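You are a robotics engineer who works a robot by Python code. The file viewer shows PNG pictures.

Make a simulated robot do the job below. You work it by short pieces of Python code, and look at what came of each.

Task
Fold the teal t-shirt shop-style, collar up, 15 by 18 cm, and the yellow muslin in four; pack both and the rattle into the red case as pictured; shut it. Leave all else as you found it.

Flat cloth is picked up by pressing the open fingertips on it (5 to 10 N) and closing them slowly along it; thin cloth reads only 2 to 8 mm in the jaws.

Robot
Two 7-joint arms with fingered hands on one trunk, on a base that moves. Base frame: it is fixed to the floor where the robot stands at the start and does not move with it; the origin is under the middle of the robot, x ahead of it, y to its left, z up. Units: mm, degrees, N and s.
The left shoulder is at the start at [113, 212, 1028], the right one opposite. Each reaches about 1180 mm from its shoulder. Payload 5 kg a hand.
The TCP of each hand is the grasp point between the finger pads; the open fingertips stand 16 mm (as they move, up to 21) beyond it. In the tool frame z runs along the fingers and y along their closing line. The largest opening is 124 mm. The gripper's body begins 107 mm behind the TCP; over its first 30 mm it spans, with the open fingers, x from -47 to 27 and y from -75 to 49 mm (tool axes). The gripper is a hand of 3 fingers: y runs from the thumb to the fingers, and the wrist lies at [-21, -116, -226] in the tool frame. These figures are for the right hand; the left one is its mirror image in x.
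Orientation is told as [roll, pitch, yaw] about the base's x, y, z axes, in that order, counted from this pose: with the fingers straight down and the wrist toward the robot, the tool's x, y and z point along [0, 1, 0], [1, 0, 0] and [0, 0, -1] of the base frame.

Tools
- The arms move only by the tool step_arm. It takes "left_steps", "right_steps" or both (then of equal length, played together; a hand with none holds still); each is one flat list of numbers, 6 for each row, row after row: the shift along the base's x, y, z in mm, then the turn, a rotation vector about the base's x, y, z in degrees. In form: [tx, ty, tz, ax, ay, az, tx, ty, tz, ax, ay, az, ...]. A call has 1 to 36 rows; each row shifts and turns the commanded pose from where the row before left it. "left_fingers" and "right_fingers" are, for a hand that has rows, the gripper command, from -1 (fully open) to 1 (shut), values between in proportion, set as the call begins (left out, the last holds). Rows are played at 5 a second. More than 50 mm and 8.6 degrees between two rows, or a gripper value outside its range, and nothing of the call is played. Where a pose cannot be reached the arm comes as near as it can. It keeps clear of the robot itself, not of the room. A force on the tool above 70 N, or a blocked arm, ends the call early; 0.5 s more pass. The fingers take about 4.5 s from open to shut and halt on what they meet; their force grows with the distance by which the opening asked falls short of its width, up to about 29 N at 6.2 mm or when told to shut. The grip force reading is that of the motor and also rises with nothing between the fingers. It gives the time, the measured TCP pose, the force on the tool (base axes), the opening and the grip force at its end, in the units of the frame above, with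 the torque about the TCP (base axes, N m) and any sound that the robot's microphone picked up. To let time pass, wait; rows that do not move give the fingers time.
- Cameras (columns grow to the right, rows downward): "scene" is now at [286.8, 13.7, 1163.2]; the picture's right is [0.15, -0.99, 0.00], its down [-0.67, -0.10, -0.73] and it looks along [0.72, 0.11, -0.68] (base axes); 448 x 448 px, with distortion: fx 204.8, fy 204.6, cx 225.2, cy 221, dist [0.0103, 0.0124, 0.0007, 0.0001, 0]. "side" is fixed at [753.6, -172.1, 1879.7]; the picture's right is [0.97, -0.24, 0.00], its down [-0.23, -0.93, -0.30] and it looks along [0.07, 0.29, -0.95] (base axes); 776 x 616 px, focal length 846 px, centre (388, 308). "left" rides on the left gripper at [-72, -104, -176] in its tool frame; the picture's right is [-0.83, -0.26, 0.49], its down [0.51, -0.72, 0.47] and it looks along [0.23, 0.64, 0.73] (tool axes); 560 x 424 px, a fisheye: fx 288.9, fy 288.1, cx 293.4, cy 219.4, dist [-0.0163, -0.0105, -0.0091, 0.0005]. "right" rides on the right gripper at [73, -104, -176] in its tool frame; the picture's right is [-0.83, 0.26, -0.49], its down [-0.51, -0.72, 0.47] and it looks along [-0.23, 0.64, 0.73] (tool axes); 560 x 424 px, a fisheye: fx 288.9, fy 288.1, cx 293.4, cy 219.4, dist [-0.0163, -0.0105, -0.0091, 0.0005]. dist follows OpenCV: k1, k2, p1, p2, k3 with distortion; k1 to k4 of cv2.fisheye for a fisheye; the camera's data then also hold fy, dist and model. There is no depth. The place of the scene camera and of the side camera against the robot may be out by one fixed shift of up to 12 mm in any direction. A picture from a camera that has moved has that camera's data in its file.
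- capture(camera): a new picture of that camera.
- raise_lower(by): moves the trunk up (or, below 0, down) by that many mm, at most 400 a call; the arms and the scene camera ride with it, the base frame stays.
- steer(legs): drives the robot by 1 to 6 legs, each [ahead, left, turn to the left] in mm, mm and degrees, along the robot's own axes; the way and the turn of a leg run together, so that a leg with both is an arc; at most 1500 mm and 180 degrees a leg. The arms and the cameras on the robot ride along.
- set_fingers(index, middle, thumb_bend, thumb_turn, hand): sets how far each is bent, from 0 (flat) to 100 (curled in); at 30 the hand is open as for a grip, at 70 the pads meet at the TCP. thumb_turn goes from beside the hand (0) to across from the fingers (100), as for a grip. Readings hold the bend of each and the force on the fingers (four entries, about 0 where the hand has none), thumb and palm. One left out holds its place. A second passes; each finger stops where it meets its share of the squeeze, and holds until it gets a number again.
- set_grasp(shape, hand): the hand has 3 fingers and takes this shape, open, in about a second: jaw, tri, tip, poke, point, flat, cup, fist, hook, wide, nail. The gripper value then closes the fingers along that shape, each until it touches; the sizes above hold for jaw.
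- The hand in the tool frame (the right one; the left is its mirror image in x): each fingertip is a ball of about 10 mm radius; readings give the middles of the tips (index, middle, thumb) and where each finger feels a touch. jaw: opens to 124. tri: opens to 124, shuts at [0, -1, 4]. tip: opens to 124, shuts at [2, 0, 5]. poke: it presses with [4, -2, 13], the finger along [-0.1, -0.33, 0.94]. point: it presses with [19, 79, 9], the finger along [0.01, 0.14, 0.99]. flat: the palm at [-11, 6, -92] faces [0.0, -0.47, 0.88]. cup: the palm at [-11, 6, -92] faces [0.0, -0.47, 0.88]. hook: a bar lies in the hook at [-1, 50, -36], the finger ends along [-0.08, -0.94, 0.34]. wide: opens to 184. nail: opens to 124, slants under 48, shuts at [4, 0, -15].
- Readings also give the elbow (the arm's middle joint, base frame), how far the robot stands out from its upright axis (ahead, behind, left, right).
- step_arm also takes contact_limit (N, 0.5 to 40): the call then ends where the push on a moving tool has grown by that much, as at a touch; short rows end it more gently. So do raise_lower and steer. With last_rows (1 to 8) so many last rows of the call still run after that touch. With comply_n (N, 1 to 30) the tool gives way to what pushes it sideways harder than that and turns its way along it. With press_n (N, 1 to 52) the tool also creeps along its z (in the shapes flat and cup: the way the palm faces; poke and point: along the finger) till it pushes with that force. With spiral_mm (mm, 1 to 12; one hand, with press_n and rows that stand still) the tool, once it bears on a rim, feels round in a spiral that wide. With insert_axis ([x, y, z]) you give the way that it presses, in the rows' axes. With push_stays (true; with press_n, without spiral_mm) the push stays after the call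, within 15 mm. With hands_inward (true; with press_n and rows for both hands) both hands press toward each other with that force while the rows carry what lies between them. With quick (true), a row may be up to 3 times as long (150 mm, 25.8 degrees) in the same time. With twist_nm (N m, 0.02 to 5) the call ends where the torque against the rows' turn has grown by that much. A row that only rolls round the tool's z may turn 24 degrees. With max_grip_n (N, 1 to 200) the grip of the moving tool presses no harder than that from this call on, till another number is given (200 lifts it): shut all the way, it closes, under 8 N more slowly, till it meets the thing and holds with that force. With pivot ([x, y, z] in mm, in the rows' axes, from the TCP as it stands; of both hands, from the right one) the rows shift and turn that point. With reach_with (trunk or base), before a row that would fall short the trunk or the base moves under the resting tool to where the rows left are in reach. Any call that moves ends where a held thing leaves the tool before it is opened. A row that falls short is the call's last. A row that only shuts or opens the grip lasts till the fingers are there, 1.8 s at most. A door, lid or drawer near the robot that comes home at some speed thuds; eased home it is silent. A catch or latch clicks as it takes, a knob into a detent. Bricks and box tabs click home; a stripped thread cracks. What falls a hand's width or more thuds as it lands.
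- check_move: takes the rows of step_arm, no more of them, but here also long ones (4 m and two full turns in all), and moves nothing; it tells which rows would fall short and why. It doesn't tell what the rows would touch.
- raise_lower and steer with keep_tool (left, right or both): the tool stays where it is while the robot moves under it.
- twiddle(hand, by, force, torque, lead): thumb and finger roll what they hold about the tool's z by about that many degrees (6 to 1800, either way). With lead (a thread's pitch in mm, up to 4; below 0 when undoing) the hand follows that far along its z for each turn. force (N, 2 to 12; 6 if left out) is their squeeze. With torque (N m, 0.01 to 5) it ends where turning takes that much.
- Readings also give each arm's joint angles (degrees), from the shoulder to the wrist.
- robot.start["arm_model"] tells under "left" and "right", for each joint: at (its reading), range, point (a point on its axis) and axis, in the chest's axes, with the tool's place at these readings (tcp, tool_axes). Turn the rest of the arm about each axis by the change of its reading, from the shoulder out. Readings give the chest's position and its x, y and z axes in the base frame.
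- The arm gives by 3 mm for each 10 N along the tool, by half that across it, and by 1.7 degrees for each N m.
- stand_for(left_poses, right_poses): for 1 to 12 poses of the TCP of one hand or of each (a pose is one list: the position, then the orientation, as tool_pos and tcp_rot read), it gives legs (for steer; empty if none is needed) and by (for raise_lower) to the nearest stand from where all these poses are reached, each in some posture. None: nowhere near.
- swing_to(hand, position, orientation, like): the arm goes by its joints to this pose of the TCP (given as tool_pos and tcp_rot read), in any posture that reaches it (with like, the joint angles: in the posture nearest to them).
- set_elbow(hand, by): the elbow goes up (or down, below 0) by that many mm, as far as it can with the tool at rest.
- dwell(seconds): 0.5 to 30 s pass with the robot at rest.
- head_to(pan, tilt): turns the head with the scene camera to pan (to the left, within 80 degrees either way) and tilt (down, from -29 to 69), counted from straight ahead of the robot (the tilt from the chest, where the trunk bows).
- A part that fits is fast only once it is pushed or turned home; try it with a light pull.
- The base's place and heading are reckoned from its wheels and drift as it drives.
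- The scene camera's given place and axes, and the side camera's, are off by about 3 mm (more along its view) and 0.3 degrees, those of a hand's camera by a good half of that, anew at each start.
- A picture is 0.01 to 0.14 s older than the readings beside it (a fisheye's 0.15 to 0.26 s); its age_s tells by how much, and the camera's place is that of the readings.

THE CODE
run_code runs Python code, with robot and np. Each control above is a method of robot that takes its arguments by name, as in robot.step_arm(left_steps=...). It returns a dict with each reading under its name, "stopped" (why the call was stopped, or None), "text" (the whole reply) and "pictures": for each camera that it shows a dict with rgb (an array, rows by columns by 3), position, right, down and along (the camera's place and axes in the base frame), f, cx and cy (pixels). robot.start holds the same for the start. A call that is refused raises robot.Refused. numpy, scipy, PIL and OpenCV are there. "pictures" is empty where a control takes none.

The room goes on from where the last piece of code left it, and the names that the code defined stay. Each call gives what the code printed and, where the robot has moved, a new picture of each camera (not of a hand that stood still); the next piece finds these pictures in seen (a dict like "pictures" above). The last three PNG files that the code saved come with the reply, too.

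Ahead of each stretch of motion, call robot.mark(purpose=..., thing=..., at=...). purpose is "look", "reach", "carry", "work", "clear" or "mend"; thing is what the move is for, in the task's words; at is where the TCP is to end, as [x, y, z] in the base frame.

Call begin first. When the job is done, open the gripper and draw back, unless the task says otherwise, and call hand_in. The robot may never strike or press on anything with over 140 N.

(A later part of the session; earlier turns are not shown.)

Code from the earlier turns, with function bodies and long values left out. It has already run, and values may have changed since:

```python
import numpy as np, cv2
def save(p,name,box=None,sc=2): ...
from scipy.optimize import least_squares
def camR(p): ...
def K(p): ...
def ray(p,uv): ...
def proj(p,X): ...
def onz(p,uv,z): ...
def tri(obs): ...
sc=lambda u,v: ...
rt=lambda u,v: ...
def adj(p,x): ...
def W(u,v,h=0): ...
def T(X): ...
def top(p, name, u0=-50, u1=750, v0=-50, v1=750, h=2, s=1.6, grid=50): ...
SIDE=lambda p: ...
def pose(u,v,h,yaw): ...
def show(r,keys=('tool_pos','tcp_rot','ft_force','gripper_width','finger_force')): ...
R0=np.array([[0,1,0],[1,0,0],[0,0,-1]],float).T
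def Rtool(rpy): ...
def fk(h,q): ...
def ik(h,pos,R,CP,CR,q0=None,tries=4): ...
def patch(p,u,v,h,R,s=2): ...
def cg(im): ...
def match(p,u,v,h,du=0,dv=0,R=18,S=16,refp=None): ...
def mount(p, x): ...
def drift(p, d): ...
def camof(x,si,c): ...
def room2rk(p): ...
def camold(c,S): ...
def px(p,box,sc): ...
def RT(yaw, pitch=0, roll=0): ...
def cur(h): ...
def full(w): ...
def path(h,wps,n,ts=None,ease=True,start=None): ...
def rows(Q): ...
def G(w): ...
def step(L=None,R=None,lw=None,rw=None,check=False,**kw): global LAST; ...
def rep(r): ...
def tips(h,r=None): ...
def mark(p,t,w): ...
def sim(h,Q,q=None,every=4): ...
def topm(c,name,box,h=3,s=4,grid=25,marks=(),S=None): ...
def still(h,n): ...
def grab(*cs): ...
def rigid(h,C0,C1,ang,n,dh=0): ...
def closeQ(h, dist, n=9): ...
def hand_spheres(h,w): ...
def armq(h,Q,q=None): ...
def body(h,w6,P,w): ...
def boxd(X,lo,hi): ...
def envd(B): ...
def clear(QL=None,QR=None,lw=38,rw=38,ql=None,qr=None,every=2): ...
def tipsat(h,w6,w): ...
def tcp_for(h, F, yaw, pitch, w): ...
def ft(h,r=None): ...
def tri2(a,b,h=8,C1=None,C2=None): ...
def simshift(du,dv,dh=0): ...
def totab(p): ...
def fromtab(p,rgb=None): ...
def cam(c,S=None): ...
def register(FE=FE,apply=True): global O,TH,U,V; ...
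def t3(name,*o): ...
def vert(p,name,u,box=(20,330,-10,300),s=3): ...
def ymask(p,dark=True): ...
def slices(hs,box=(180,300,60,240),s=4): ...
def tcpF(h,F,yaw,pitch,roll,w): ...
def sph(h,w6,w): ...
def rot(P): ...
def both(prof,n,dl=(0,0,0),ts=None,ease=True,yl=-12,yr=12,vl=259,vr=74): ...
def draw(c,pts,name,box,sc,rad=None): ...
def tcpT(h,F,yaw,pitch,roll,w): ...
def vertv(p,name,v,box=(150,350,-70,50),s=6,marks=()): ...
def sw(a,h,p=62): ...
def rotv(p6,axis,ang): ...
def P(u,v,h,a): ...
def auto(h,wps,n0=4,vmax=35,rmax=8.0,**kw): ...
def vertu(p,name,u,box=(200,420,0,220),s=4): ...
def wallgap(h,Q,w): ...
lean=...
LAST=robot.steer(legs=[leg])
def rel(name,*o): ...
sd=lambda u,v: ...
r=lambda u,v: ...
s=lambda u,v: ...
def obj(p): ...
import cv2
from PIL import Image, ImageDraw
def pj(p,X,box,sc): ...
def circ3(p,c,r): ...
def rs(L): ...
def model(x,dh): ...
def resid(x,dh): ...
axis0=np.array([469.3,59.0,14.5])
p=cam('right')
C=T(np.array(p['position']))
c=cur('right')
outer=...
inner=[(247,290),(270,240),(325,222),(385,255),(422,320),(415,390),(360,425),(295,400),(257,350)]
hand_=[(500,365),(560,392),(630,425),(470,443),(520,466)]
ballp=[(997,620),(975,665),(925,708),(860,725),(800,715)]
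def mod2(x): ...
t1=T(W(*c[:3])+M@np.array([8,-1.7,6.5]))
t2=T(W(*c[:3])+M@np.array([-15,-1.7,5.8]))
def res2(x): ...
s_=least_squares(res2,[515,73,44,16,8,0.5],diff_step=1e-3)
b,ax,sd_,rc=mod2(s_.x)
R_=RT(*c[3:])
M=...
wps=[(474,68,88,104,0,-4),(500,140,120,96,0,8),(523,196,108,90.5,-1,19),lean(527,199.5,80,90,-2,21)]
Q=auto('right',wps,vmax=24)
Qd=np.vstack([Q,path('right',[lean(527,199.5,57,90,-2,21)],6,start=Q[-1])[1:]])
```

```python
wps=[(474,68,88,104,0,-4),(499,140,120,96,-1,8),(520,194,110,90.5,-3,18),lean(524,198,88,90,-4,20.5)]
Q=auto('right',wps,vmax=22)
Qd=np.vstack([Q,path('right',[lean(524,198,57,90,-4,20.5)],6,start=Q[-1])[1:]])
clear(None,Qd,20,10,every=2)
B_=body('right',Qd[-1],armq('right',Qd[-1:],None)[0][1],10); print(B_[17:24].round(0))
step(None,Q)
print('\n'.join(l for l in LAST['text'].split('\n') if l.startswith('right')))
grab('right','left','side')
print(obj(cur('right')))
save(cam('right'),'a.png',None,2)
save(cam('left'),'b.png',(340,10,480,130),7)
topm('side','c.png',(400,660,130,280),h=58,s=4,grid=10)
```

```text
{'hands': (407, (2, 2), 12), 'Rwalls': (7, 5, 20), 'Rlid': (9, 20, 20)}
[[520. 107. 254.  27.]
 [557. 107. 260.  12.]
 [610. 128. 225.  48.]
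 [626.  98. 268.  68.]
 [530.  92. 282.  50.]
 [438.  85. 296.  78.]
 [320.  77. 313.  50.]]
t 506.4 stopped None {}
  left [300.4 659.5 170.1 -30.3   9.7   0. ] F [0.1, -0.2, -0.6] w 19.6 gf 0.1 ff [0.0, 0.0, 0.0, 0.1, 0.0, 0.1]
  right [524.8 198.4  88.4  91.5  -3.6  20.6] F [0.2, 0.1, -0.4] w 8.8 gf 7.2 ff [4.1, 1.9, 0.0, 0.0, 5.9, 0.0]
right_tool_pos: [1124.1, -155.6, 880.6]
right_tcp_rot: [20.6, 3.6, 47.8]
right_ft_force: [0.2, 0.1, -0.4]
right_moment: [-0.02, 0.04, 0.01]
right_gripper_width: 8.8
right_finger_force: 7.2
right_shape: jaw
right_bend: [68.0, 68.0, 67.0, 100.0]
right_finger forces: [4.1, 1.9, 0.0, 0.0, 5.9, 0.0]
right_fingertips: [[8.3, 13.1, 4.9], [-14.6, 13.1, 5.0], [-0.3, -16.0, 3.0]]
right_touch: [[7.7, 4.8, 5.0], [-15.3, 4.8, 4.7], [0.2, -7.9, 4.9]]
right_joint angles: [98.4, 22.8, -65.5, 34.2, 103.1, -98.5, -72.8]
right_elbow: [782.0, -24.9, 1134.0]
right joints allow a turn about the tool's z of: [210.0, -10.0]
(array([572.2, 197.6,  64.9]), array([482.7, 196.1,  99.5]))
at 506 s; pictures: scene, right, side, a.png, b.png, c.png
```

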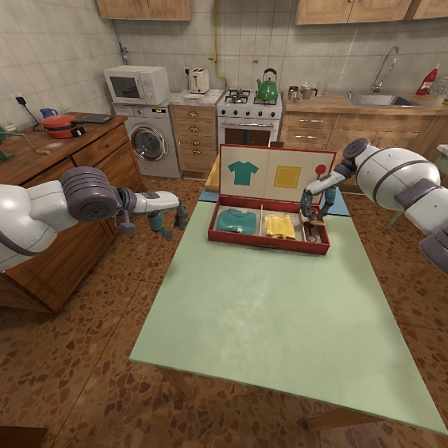

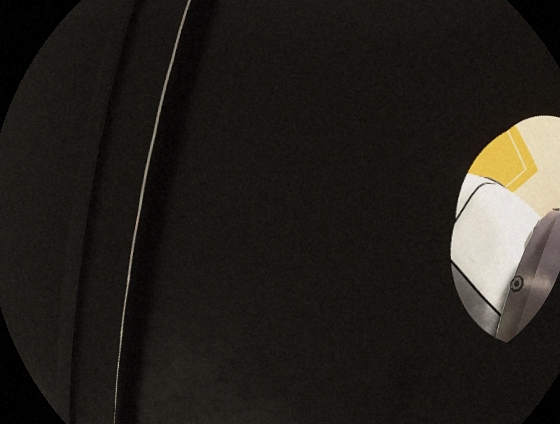

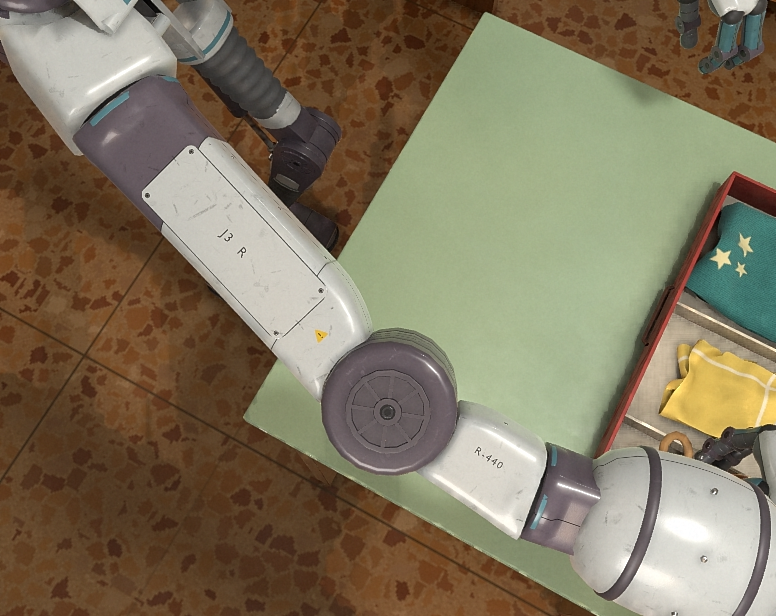

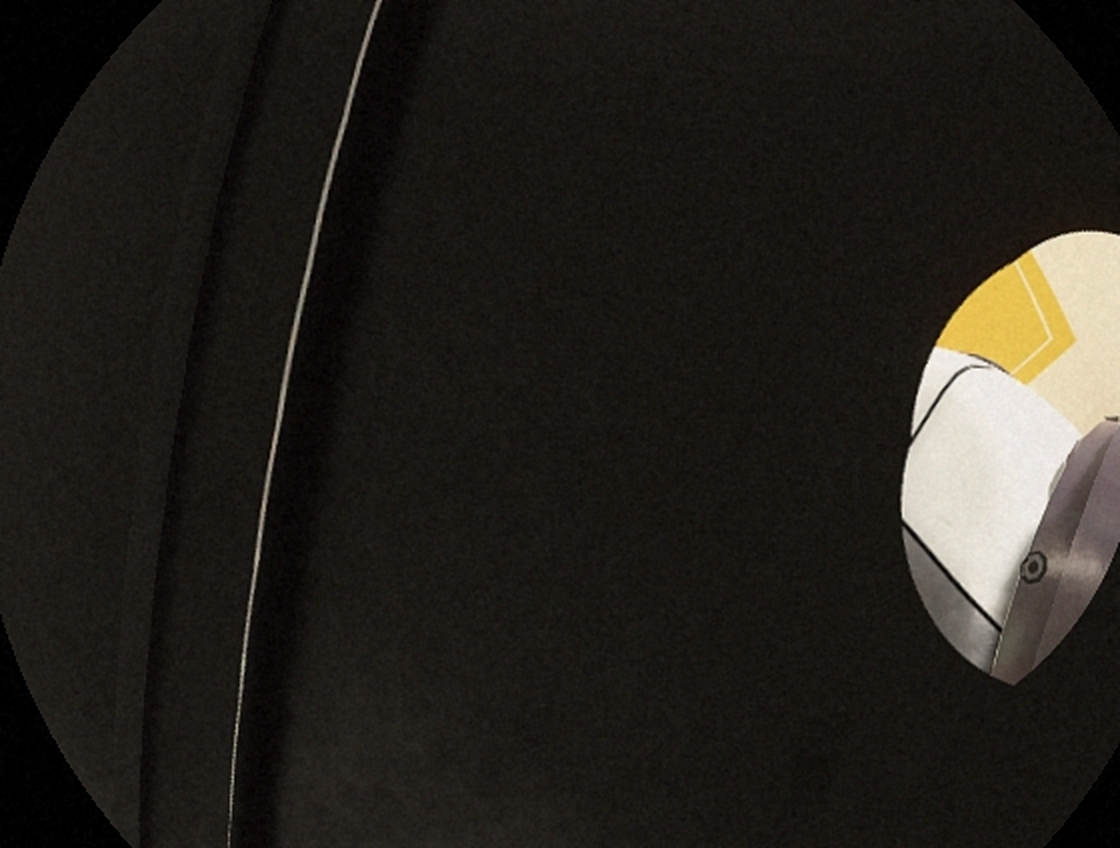

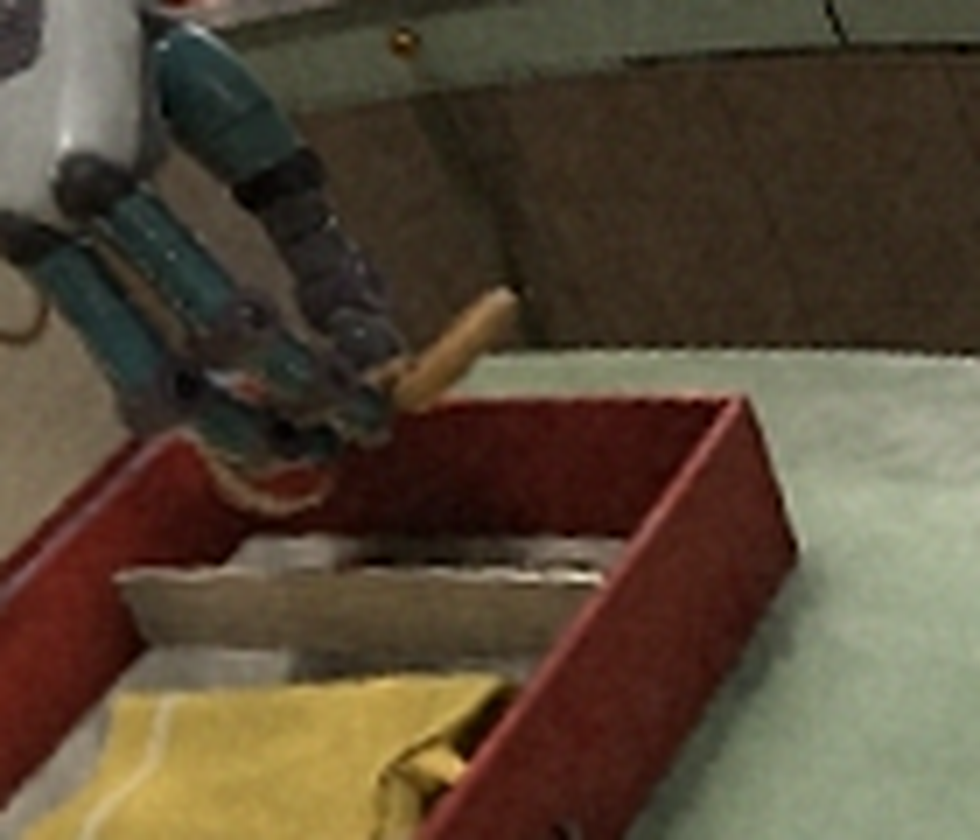

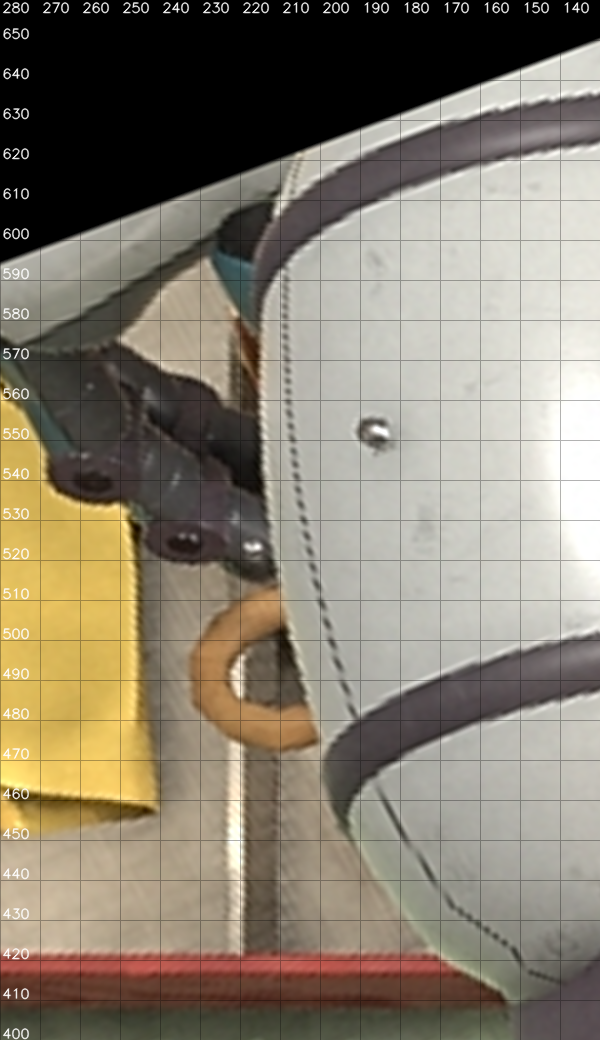

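```python
c=cur('right')
tg=c+[-1,-0.5,-31,0,0,0]
Q=path('right',[tg],9)
print(wallgap('right',Q,10),wallgap('right',Q,18))
step(None,Q,check=True)
step(None,Q,contact_limit=2.5)
print('\n'.join(l for l in LAST['text'].split('\n') if l.startswith('right')))
grab('left','side','scene')
print(obj(cur('right')))
save(cam('left'),'b.png',(340,10,480,130),7)
topm('side','c.png',(400,660,130,280),h=58,s=4,grid=10)
save(cam('scene'),'a.png',(280,170,360,260),9)
```

```text
3.2 0.8
right_steps 9 4.4 0.0
every row is in reach
t 508.6 stopped None {}
  left [300.3 659.6 170.  -30.3   9.7  -0.1] F [0.2, -0.4, -0.7] w 19.6 gf 0.0 ff [0.0, 0.0, 0.1, 0.0, 0.1, 0.0]
  right [523.4 197.1  56.5  91.5  -3.7  20.5] F [-0.1, 0.1, -0.3] w 8.8 gf 7.0 ff [4.3, 1.9, 0.0, 0.0, 5.9, 0.1]
right_tool_pos: [1122.2, -155.5, 848.7]
right_tcp_rot: [20.5, 3.7, 47.8]
right_ft_force: [-0.1, 0.1, -0.3]
right_moment: [-0.01, 0.0, 0.0]
right_gripper_width: 8.8
right_finger_force: 7.0
right_shape: jaw
right_bend: [68.0, 68.0, 67.0, 100.0]
right_finger forces: [4.3, 1.9, 0.0, 0.0, 5.9, 0.1]
right_fingertips: [[8.3, 13.1, 4.9], [-14.6, 13.1, 5.0], [-0.3, -16.0, 3.0]]
right_touch: [[7.3, 5.3, 6.0], [-14.3, 3.8, 4.8], [-0.1, -7.8, 5.2]]
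right_joint angles: [97.0, 21.3, -65.2, 30.9, 101.9, -97.4, -75.6]
right_elbow: [791.0, -16.9, 1121.8]
right joints allow a turn about the tool's z of: [200.0, 0.0]
(array([570.8, 196.3,  33.1]), array([481.2, 194.8,  67.6]))
at 509 s; pictures: scene, right, side, b.png, c.png, a.png
```

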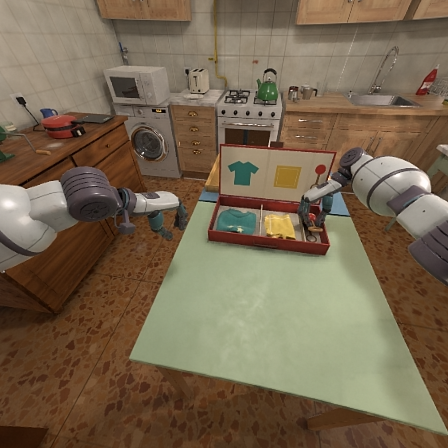

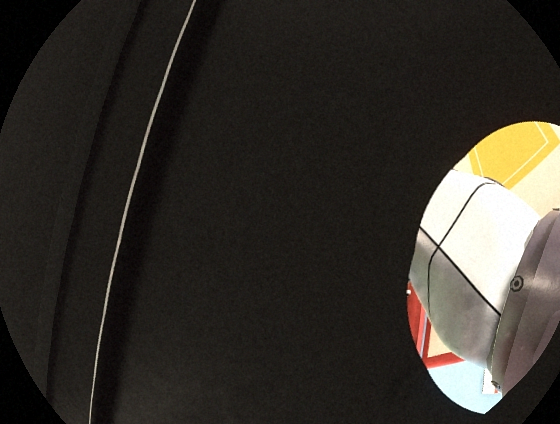

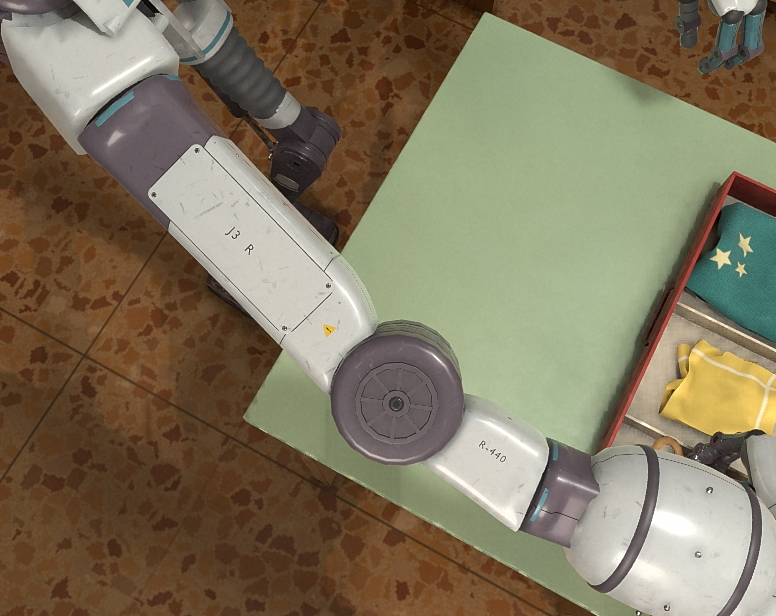

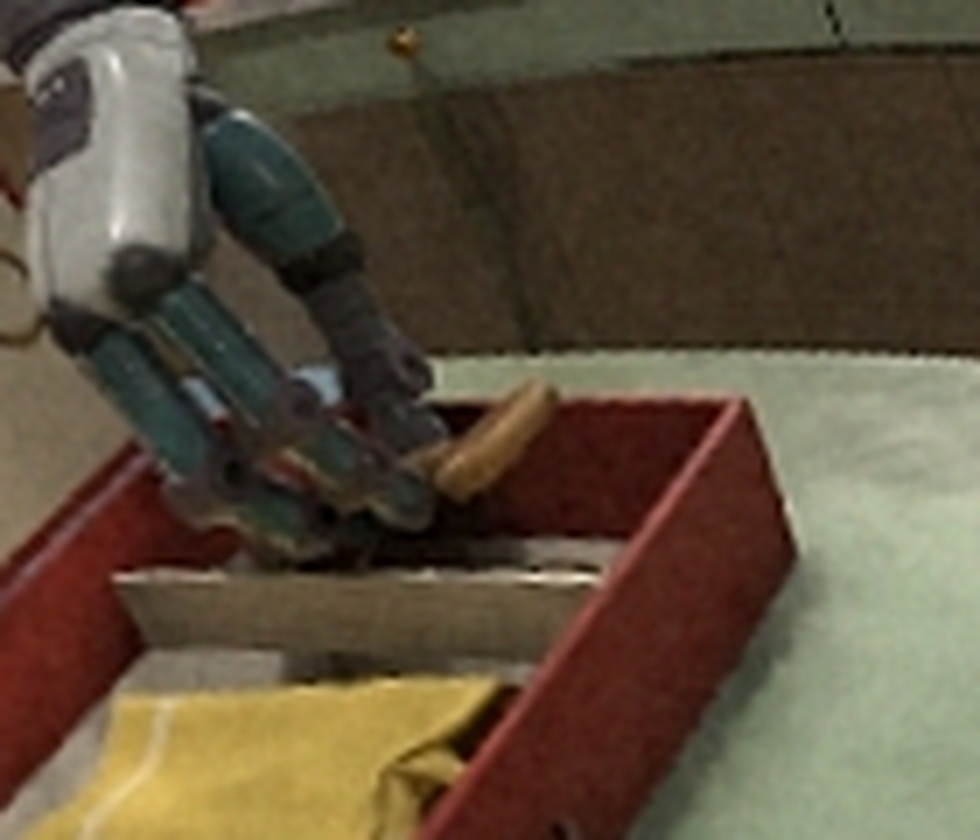

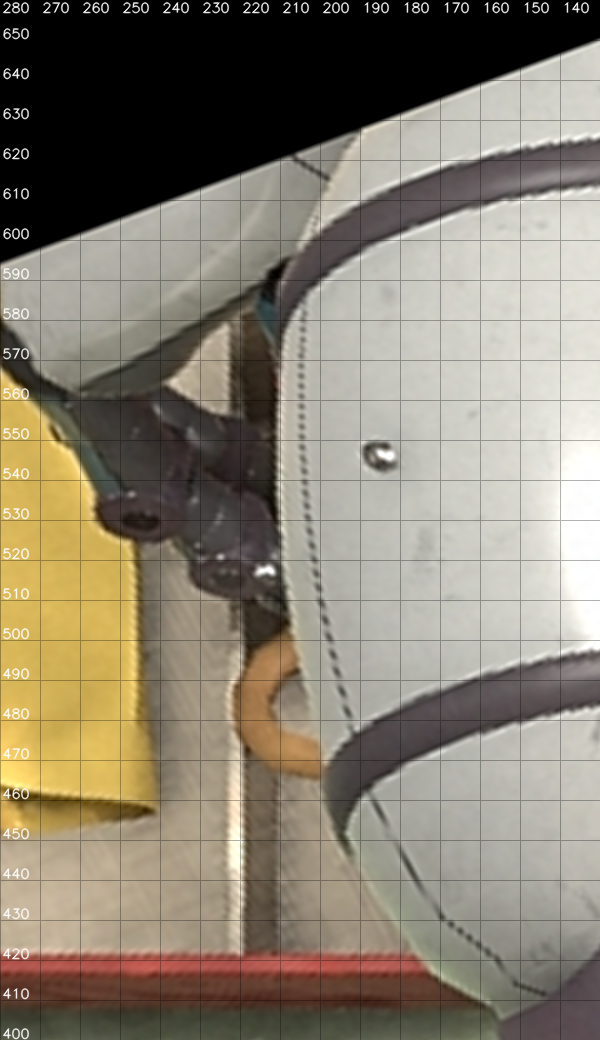

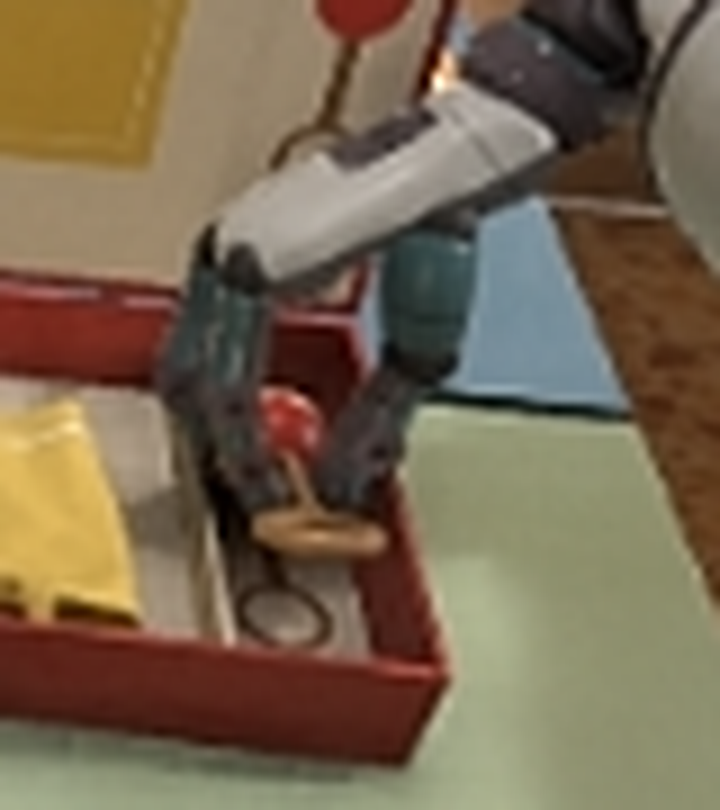

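```python
mark('clear','rattle',(515,197,110))
step(None,still('right',5),rw=17)
print('\n'.join(l for l in LAST['text'].split('\n') if l.startswith('right') or 'sound' in l or 'stopped' in l))
grab('left','side','scene')
save(cam('left'),'b.png',(340,10,480,130),7)
save(cam('scene'),'a.png',(280,170,360,260),9)
```

```text
t 510.5 stopped None {}
  left [300.2 659.5 170.1 -30.3   9.7  -0.1] F [0.2, -0.4, -0.6] w 19.6 gf 0.1 ff [0.0, 0.0, 0.0, 0.0, 0.1, 0.0]
  right [523.5 197.2  56.9  91.5  -3.7  20.5] F [0.2, -0.2, -0.1] w 16.0 gf 0.1 ff [0.0, 0.0, 0.0, 0.0, 0.0, 0.0]
right_tool_pos: [1122.3, -155.5, 849.1]
right_tcp_rot: [20.5, 3.7, 47.8]
right_ft_force: [0.2, -0.2, -0.1]
right_mean force: [0.15, -0.04, -0.11]
right_moment: [0.02, 0.04, 0.03]
right_gripper_width: 16.0
right_finger_force: 0.1
right_shape: jaw
right_bend: [64.0, 65.0, 65.0, 100.0]
right_finger forces: [0.0, 0.0, 0.0, 0.0, 0.0, 0.0]
right_fingertips: [[7.9, 18.3, 5.7], [-16.8, 18.4, 4.1], [-0.7, -19.4, 4.1]]
right_joint angles: [97.0, 21.4, -65.2, 31.0, 101.9, -97.3, -75.6]
right_elbow: [790.1, -16.9, 1121.8]
right joints allow a turn about the tool's z of: [200.0, 0.0]
at 511 s; pictures: scene, right, side, b.png, a.png
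```

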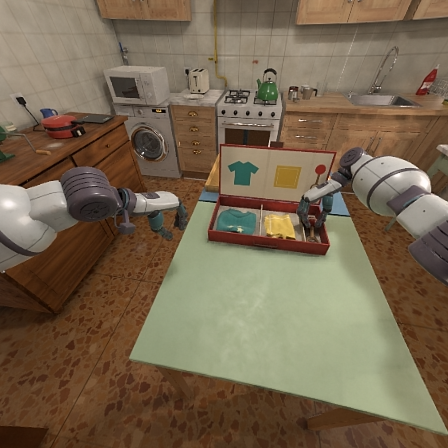

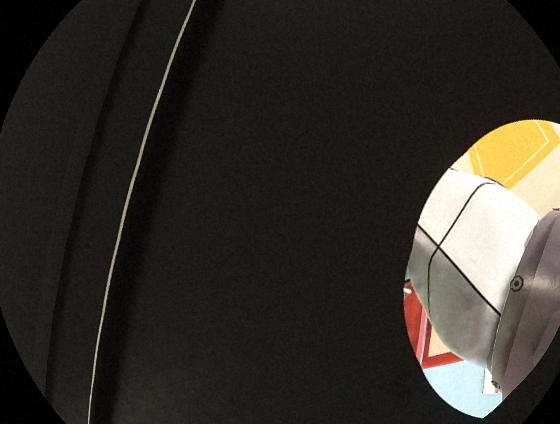

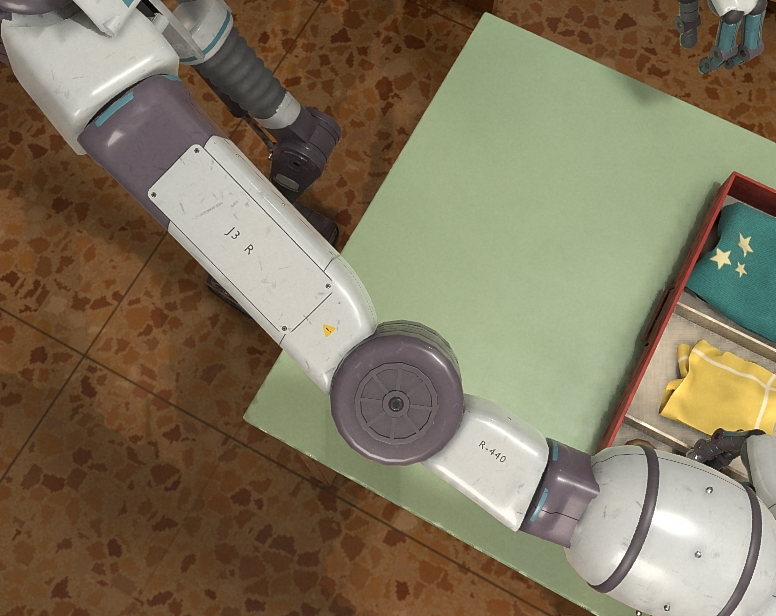

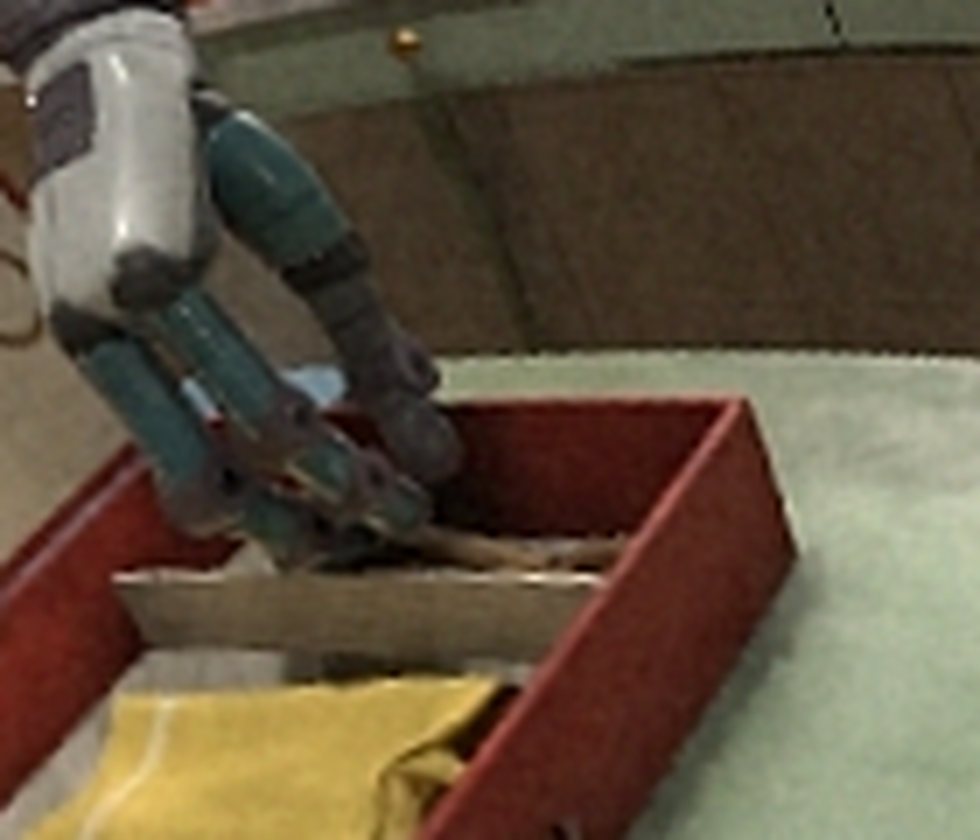

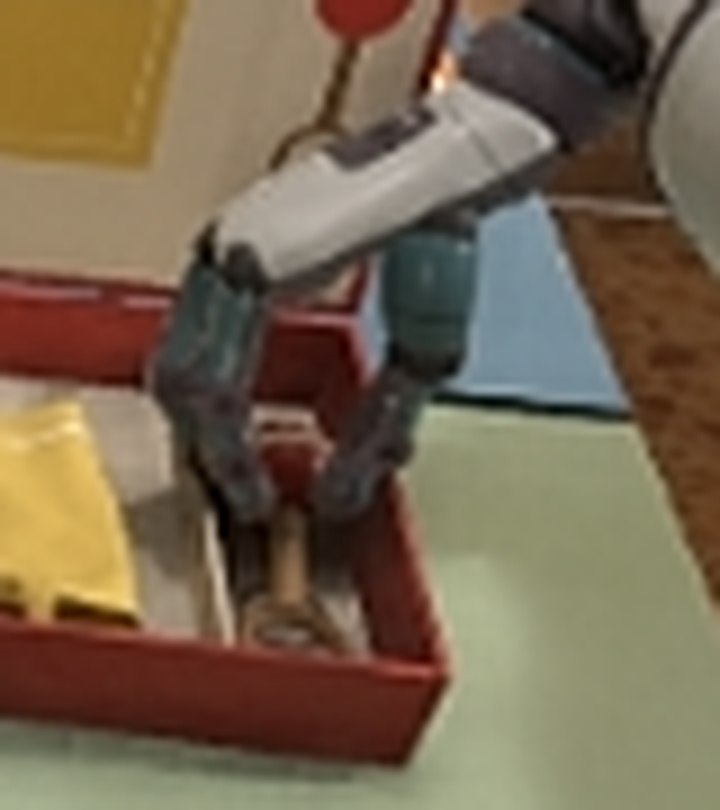

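```python
wpsA=[(519,198,100,89,-3,16),(503,215,165,68,2,6),(500,245,220,46,5,0)]
QA=auto('right',wpsA,vmax=30)
QB=auto('right',[(560,335,315,14,8,0),(640,368,345,2,6,0)],vmax=40,start=QA[-1])
Qd=np.vstack([QA,QB[1:]])
print(len(QA),len(QB),wallgap('right',QA[1:],17))
step(None,Qd,check=True); clear(None,Qd,20,17,every=2)
print(np.array([a[0] for a in armq('right',Qd[::3],None)]).round(0))
```

```text
12 9 9.4
right_steps 19 35.1 7.4
every row is in reach
{'hands': (297, (4, 17), 16), 'Rwalls': (5, 5, 0), 'Rlid': (10, 20, 0)}
[[ 97.  21. -65.  31. 102. -97. -75.]
 [ 95.  31. -62.  51. 103. -92. -65.]
 [ 91.  42. -58.  75.  99. -75. -43.]
 [ 90.  47. -57.  90.  86. -64. -18.]
 [ 91.  47. -56.  96.  73. -63.   2.]
 [ 96.  38. -57.  97.  53. -73.  31.]
 [103.  25. -58.  81.  43. -81.  41.]]
at 511 s; pictures: scene, side
```

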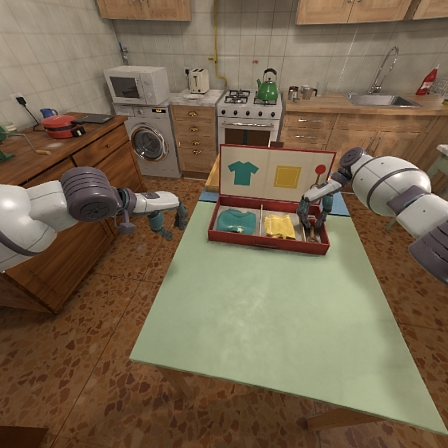

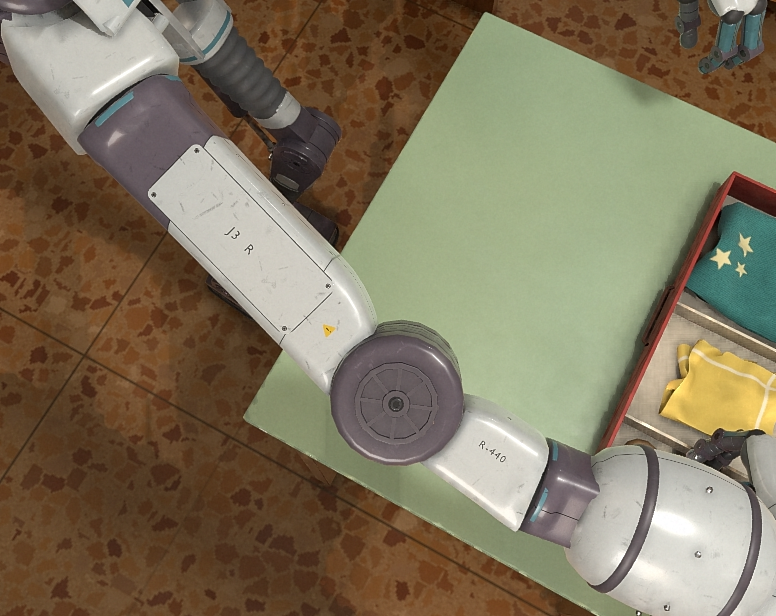

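```python
mark('clear','rattle',wpsA[-1])
step(None,QA)
grab('right','left','side','scene')
save(cam('right'),'a.png',None,2)
save(cam('left'),'b.png',(250,40,480,270),4.5)
save(cam('scene'),'c.png',(195,130,355,270),7)
```

```text
t 513.2 stopped None {}
  left [300.  659.6 170.1 -30.3   9.7  -0.1] F [0.1, -0.1, -0.3] w 19.6 gf 0.0 ff [0.0, 0.0, 0.1, 0.0, 0.1, 0.0]
  right [500.  245.9 220.7  46.1   5.3   0.2] F [-0.1, -0.3, -0.1] w 16.0 gf 0.1 ff [0.0, 0.1, 0.0, 0.1, 0.1, 0.1]
at 513 s; pictures: scene, right, side, a.png, b.png, c.png
```

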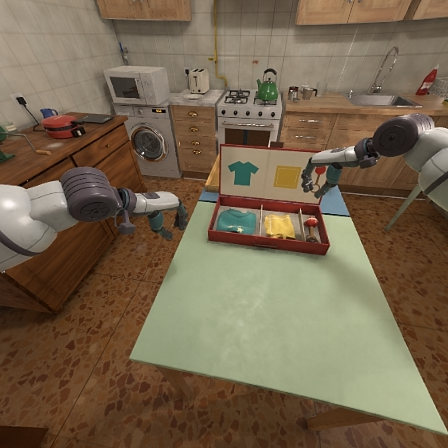

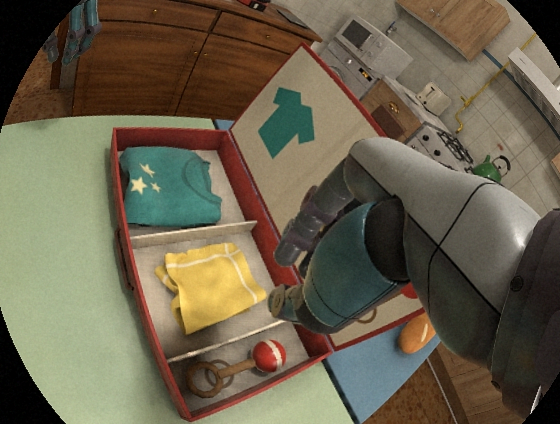

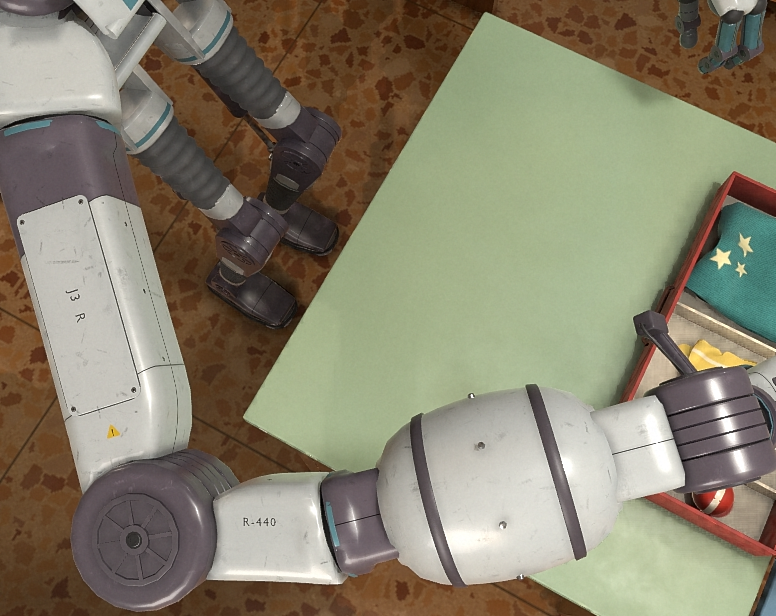

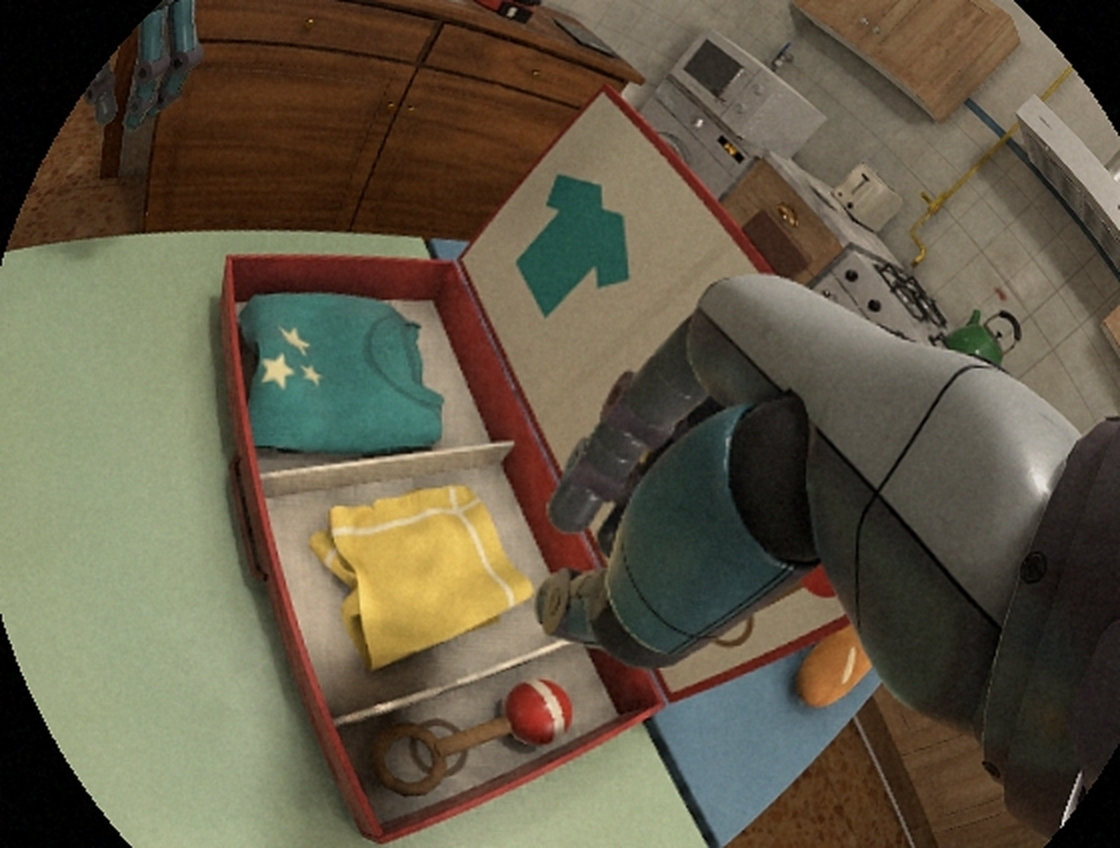

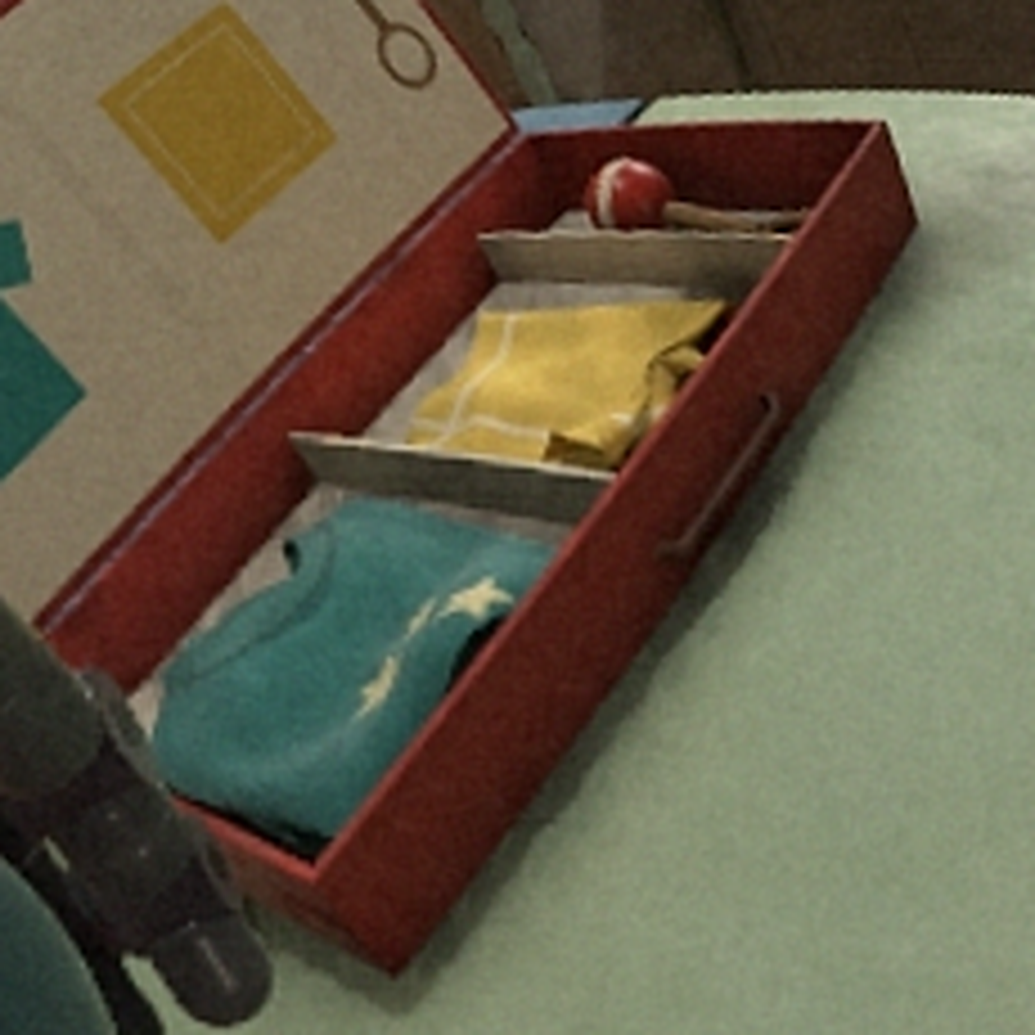

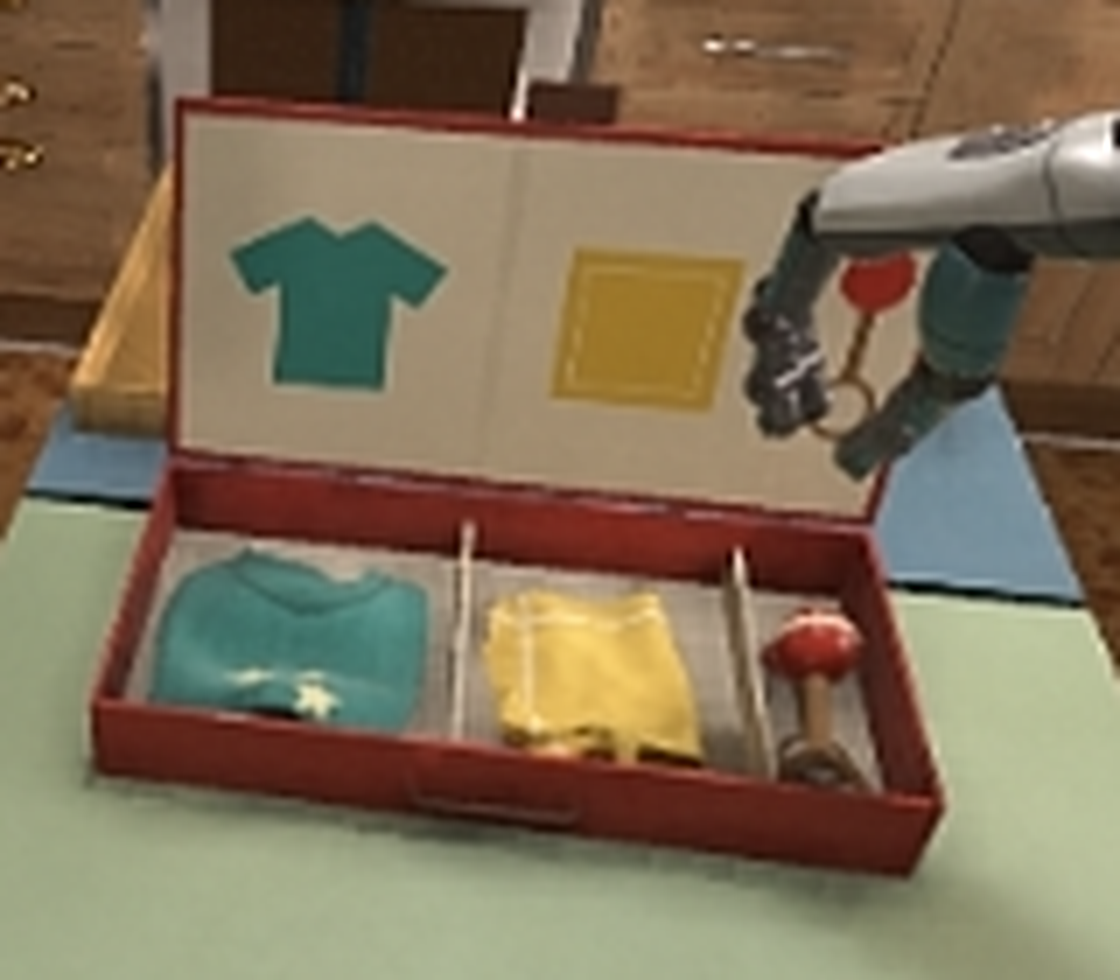

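```python
topm('right','a.png',(400,660,140,610),h=18,s=2.5,grid=20)
pl_=cam('left')
save(pl_,'b.png',(205,10,285,70),12)
LID0=100.8
def lidp(r,ang,off=0,v=374):
    a=np.radians(ang); return np.array([640-r*np.cos(a)+off*np.sin(a),v,60+r*np.sin(a)+off*np.cos(a)])
print(lidp(224,LID0),lidp(245,LID0))
im=np.array(Image.open('b.png'))
for r_ in (224,245):
    for v_ in (350,398):
        q=pj(pl_,lidp(r_,LID0,0,v_),(205,10,285,70),12)[0]; cv2.circle(im,tuple(int(z) for z in q),5,(0,255,255),1)
Image.fromarray(im).save('b.png')
vertv(pl_,'c.png',592,box=(560,740,0,320))
```

```text
[682. 374. 280.] [685.9 374.  300.7]
at 513 s; pictures: a.png, b.png, c.png
```

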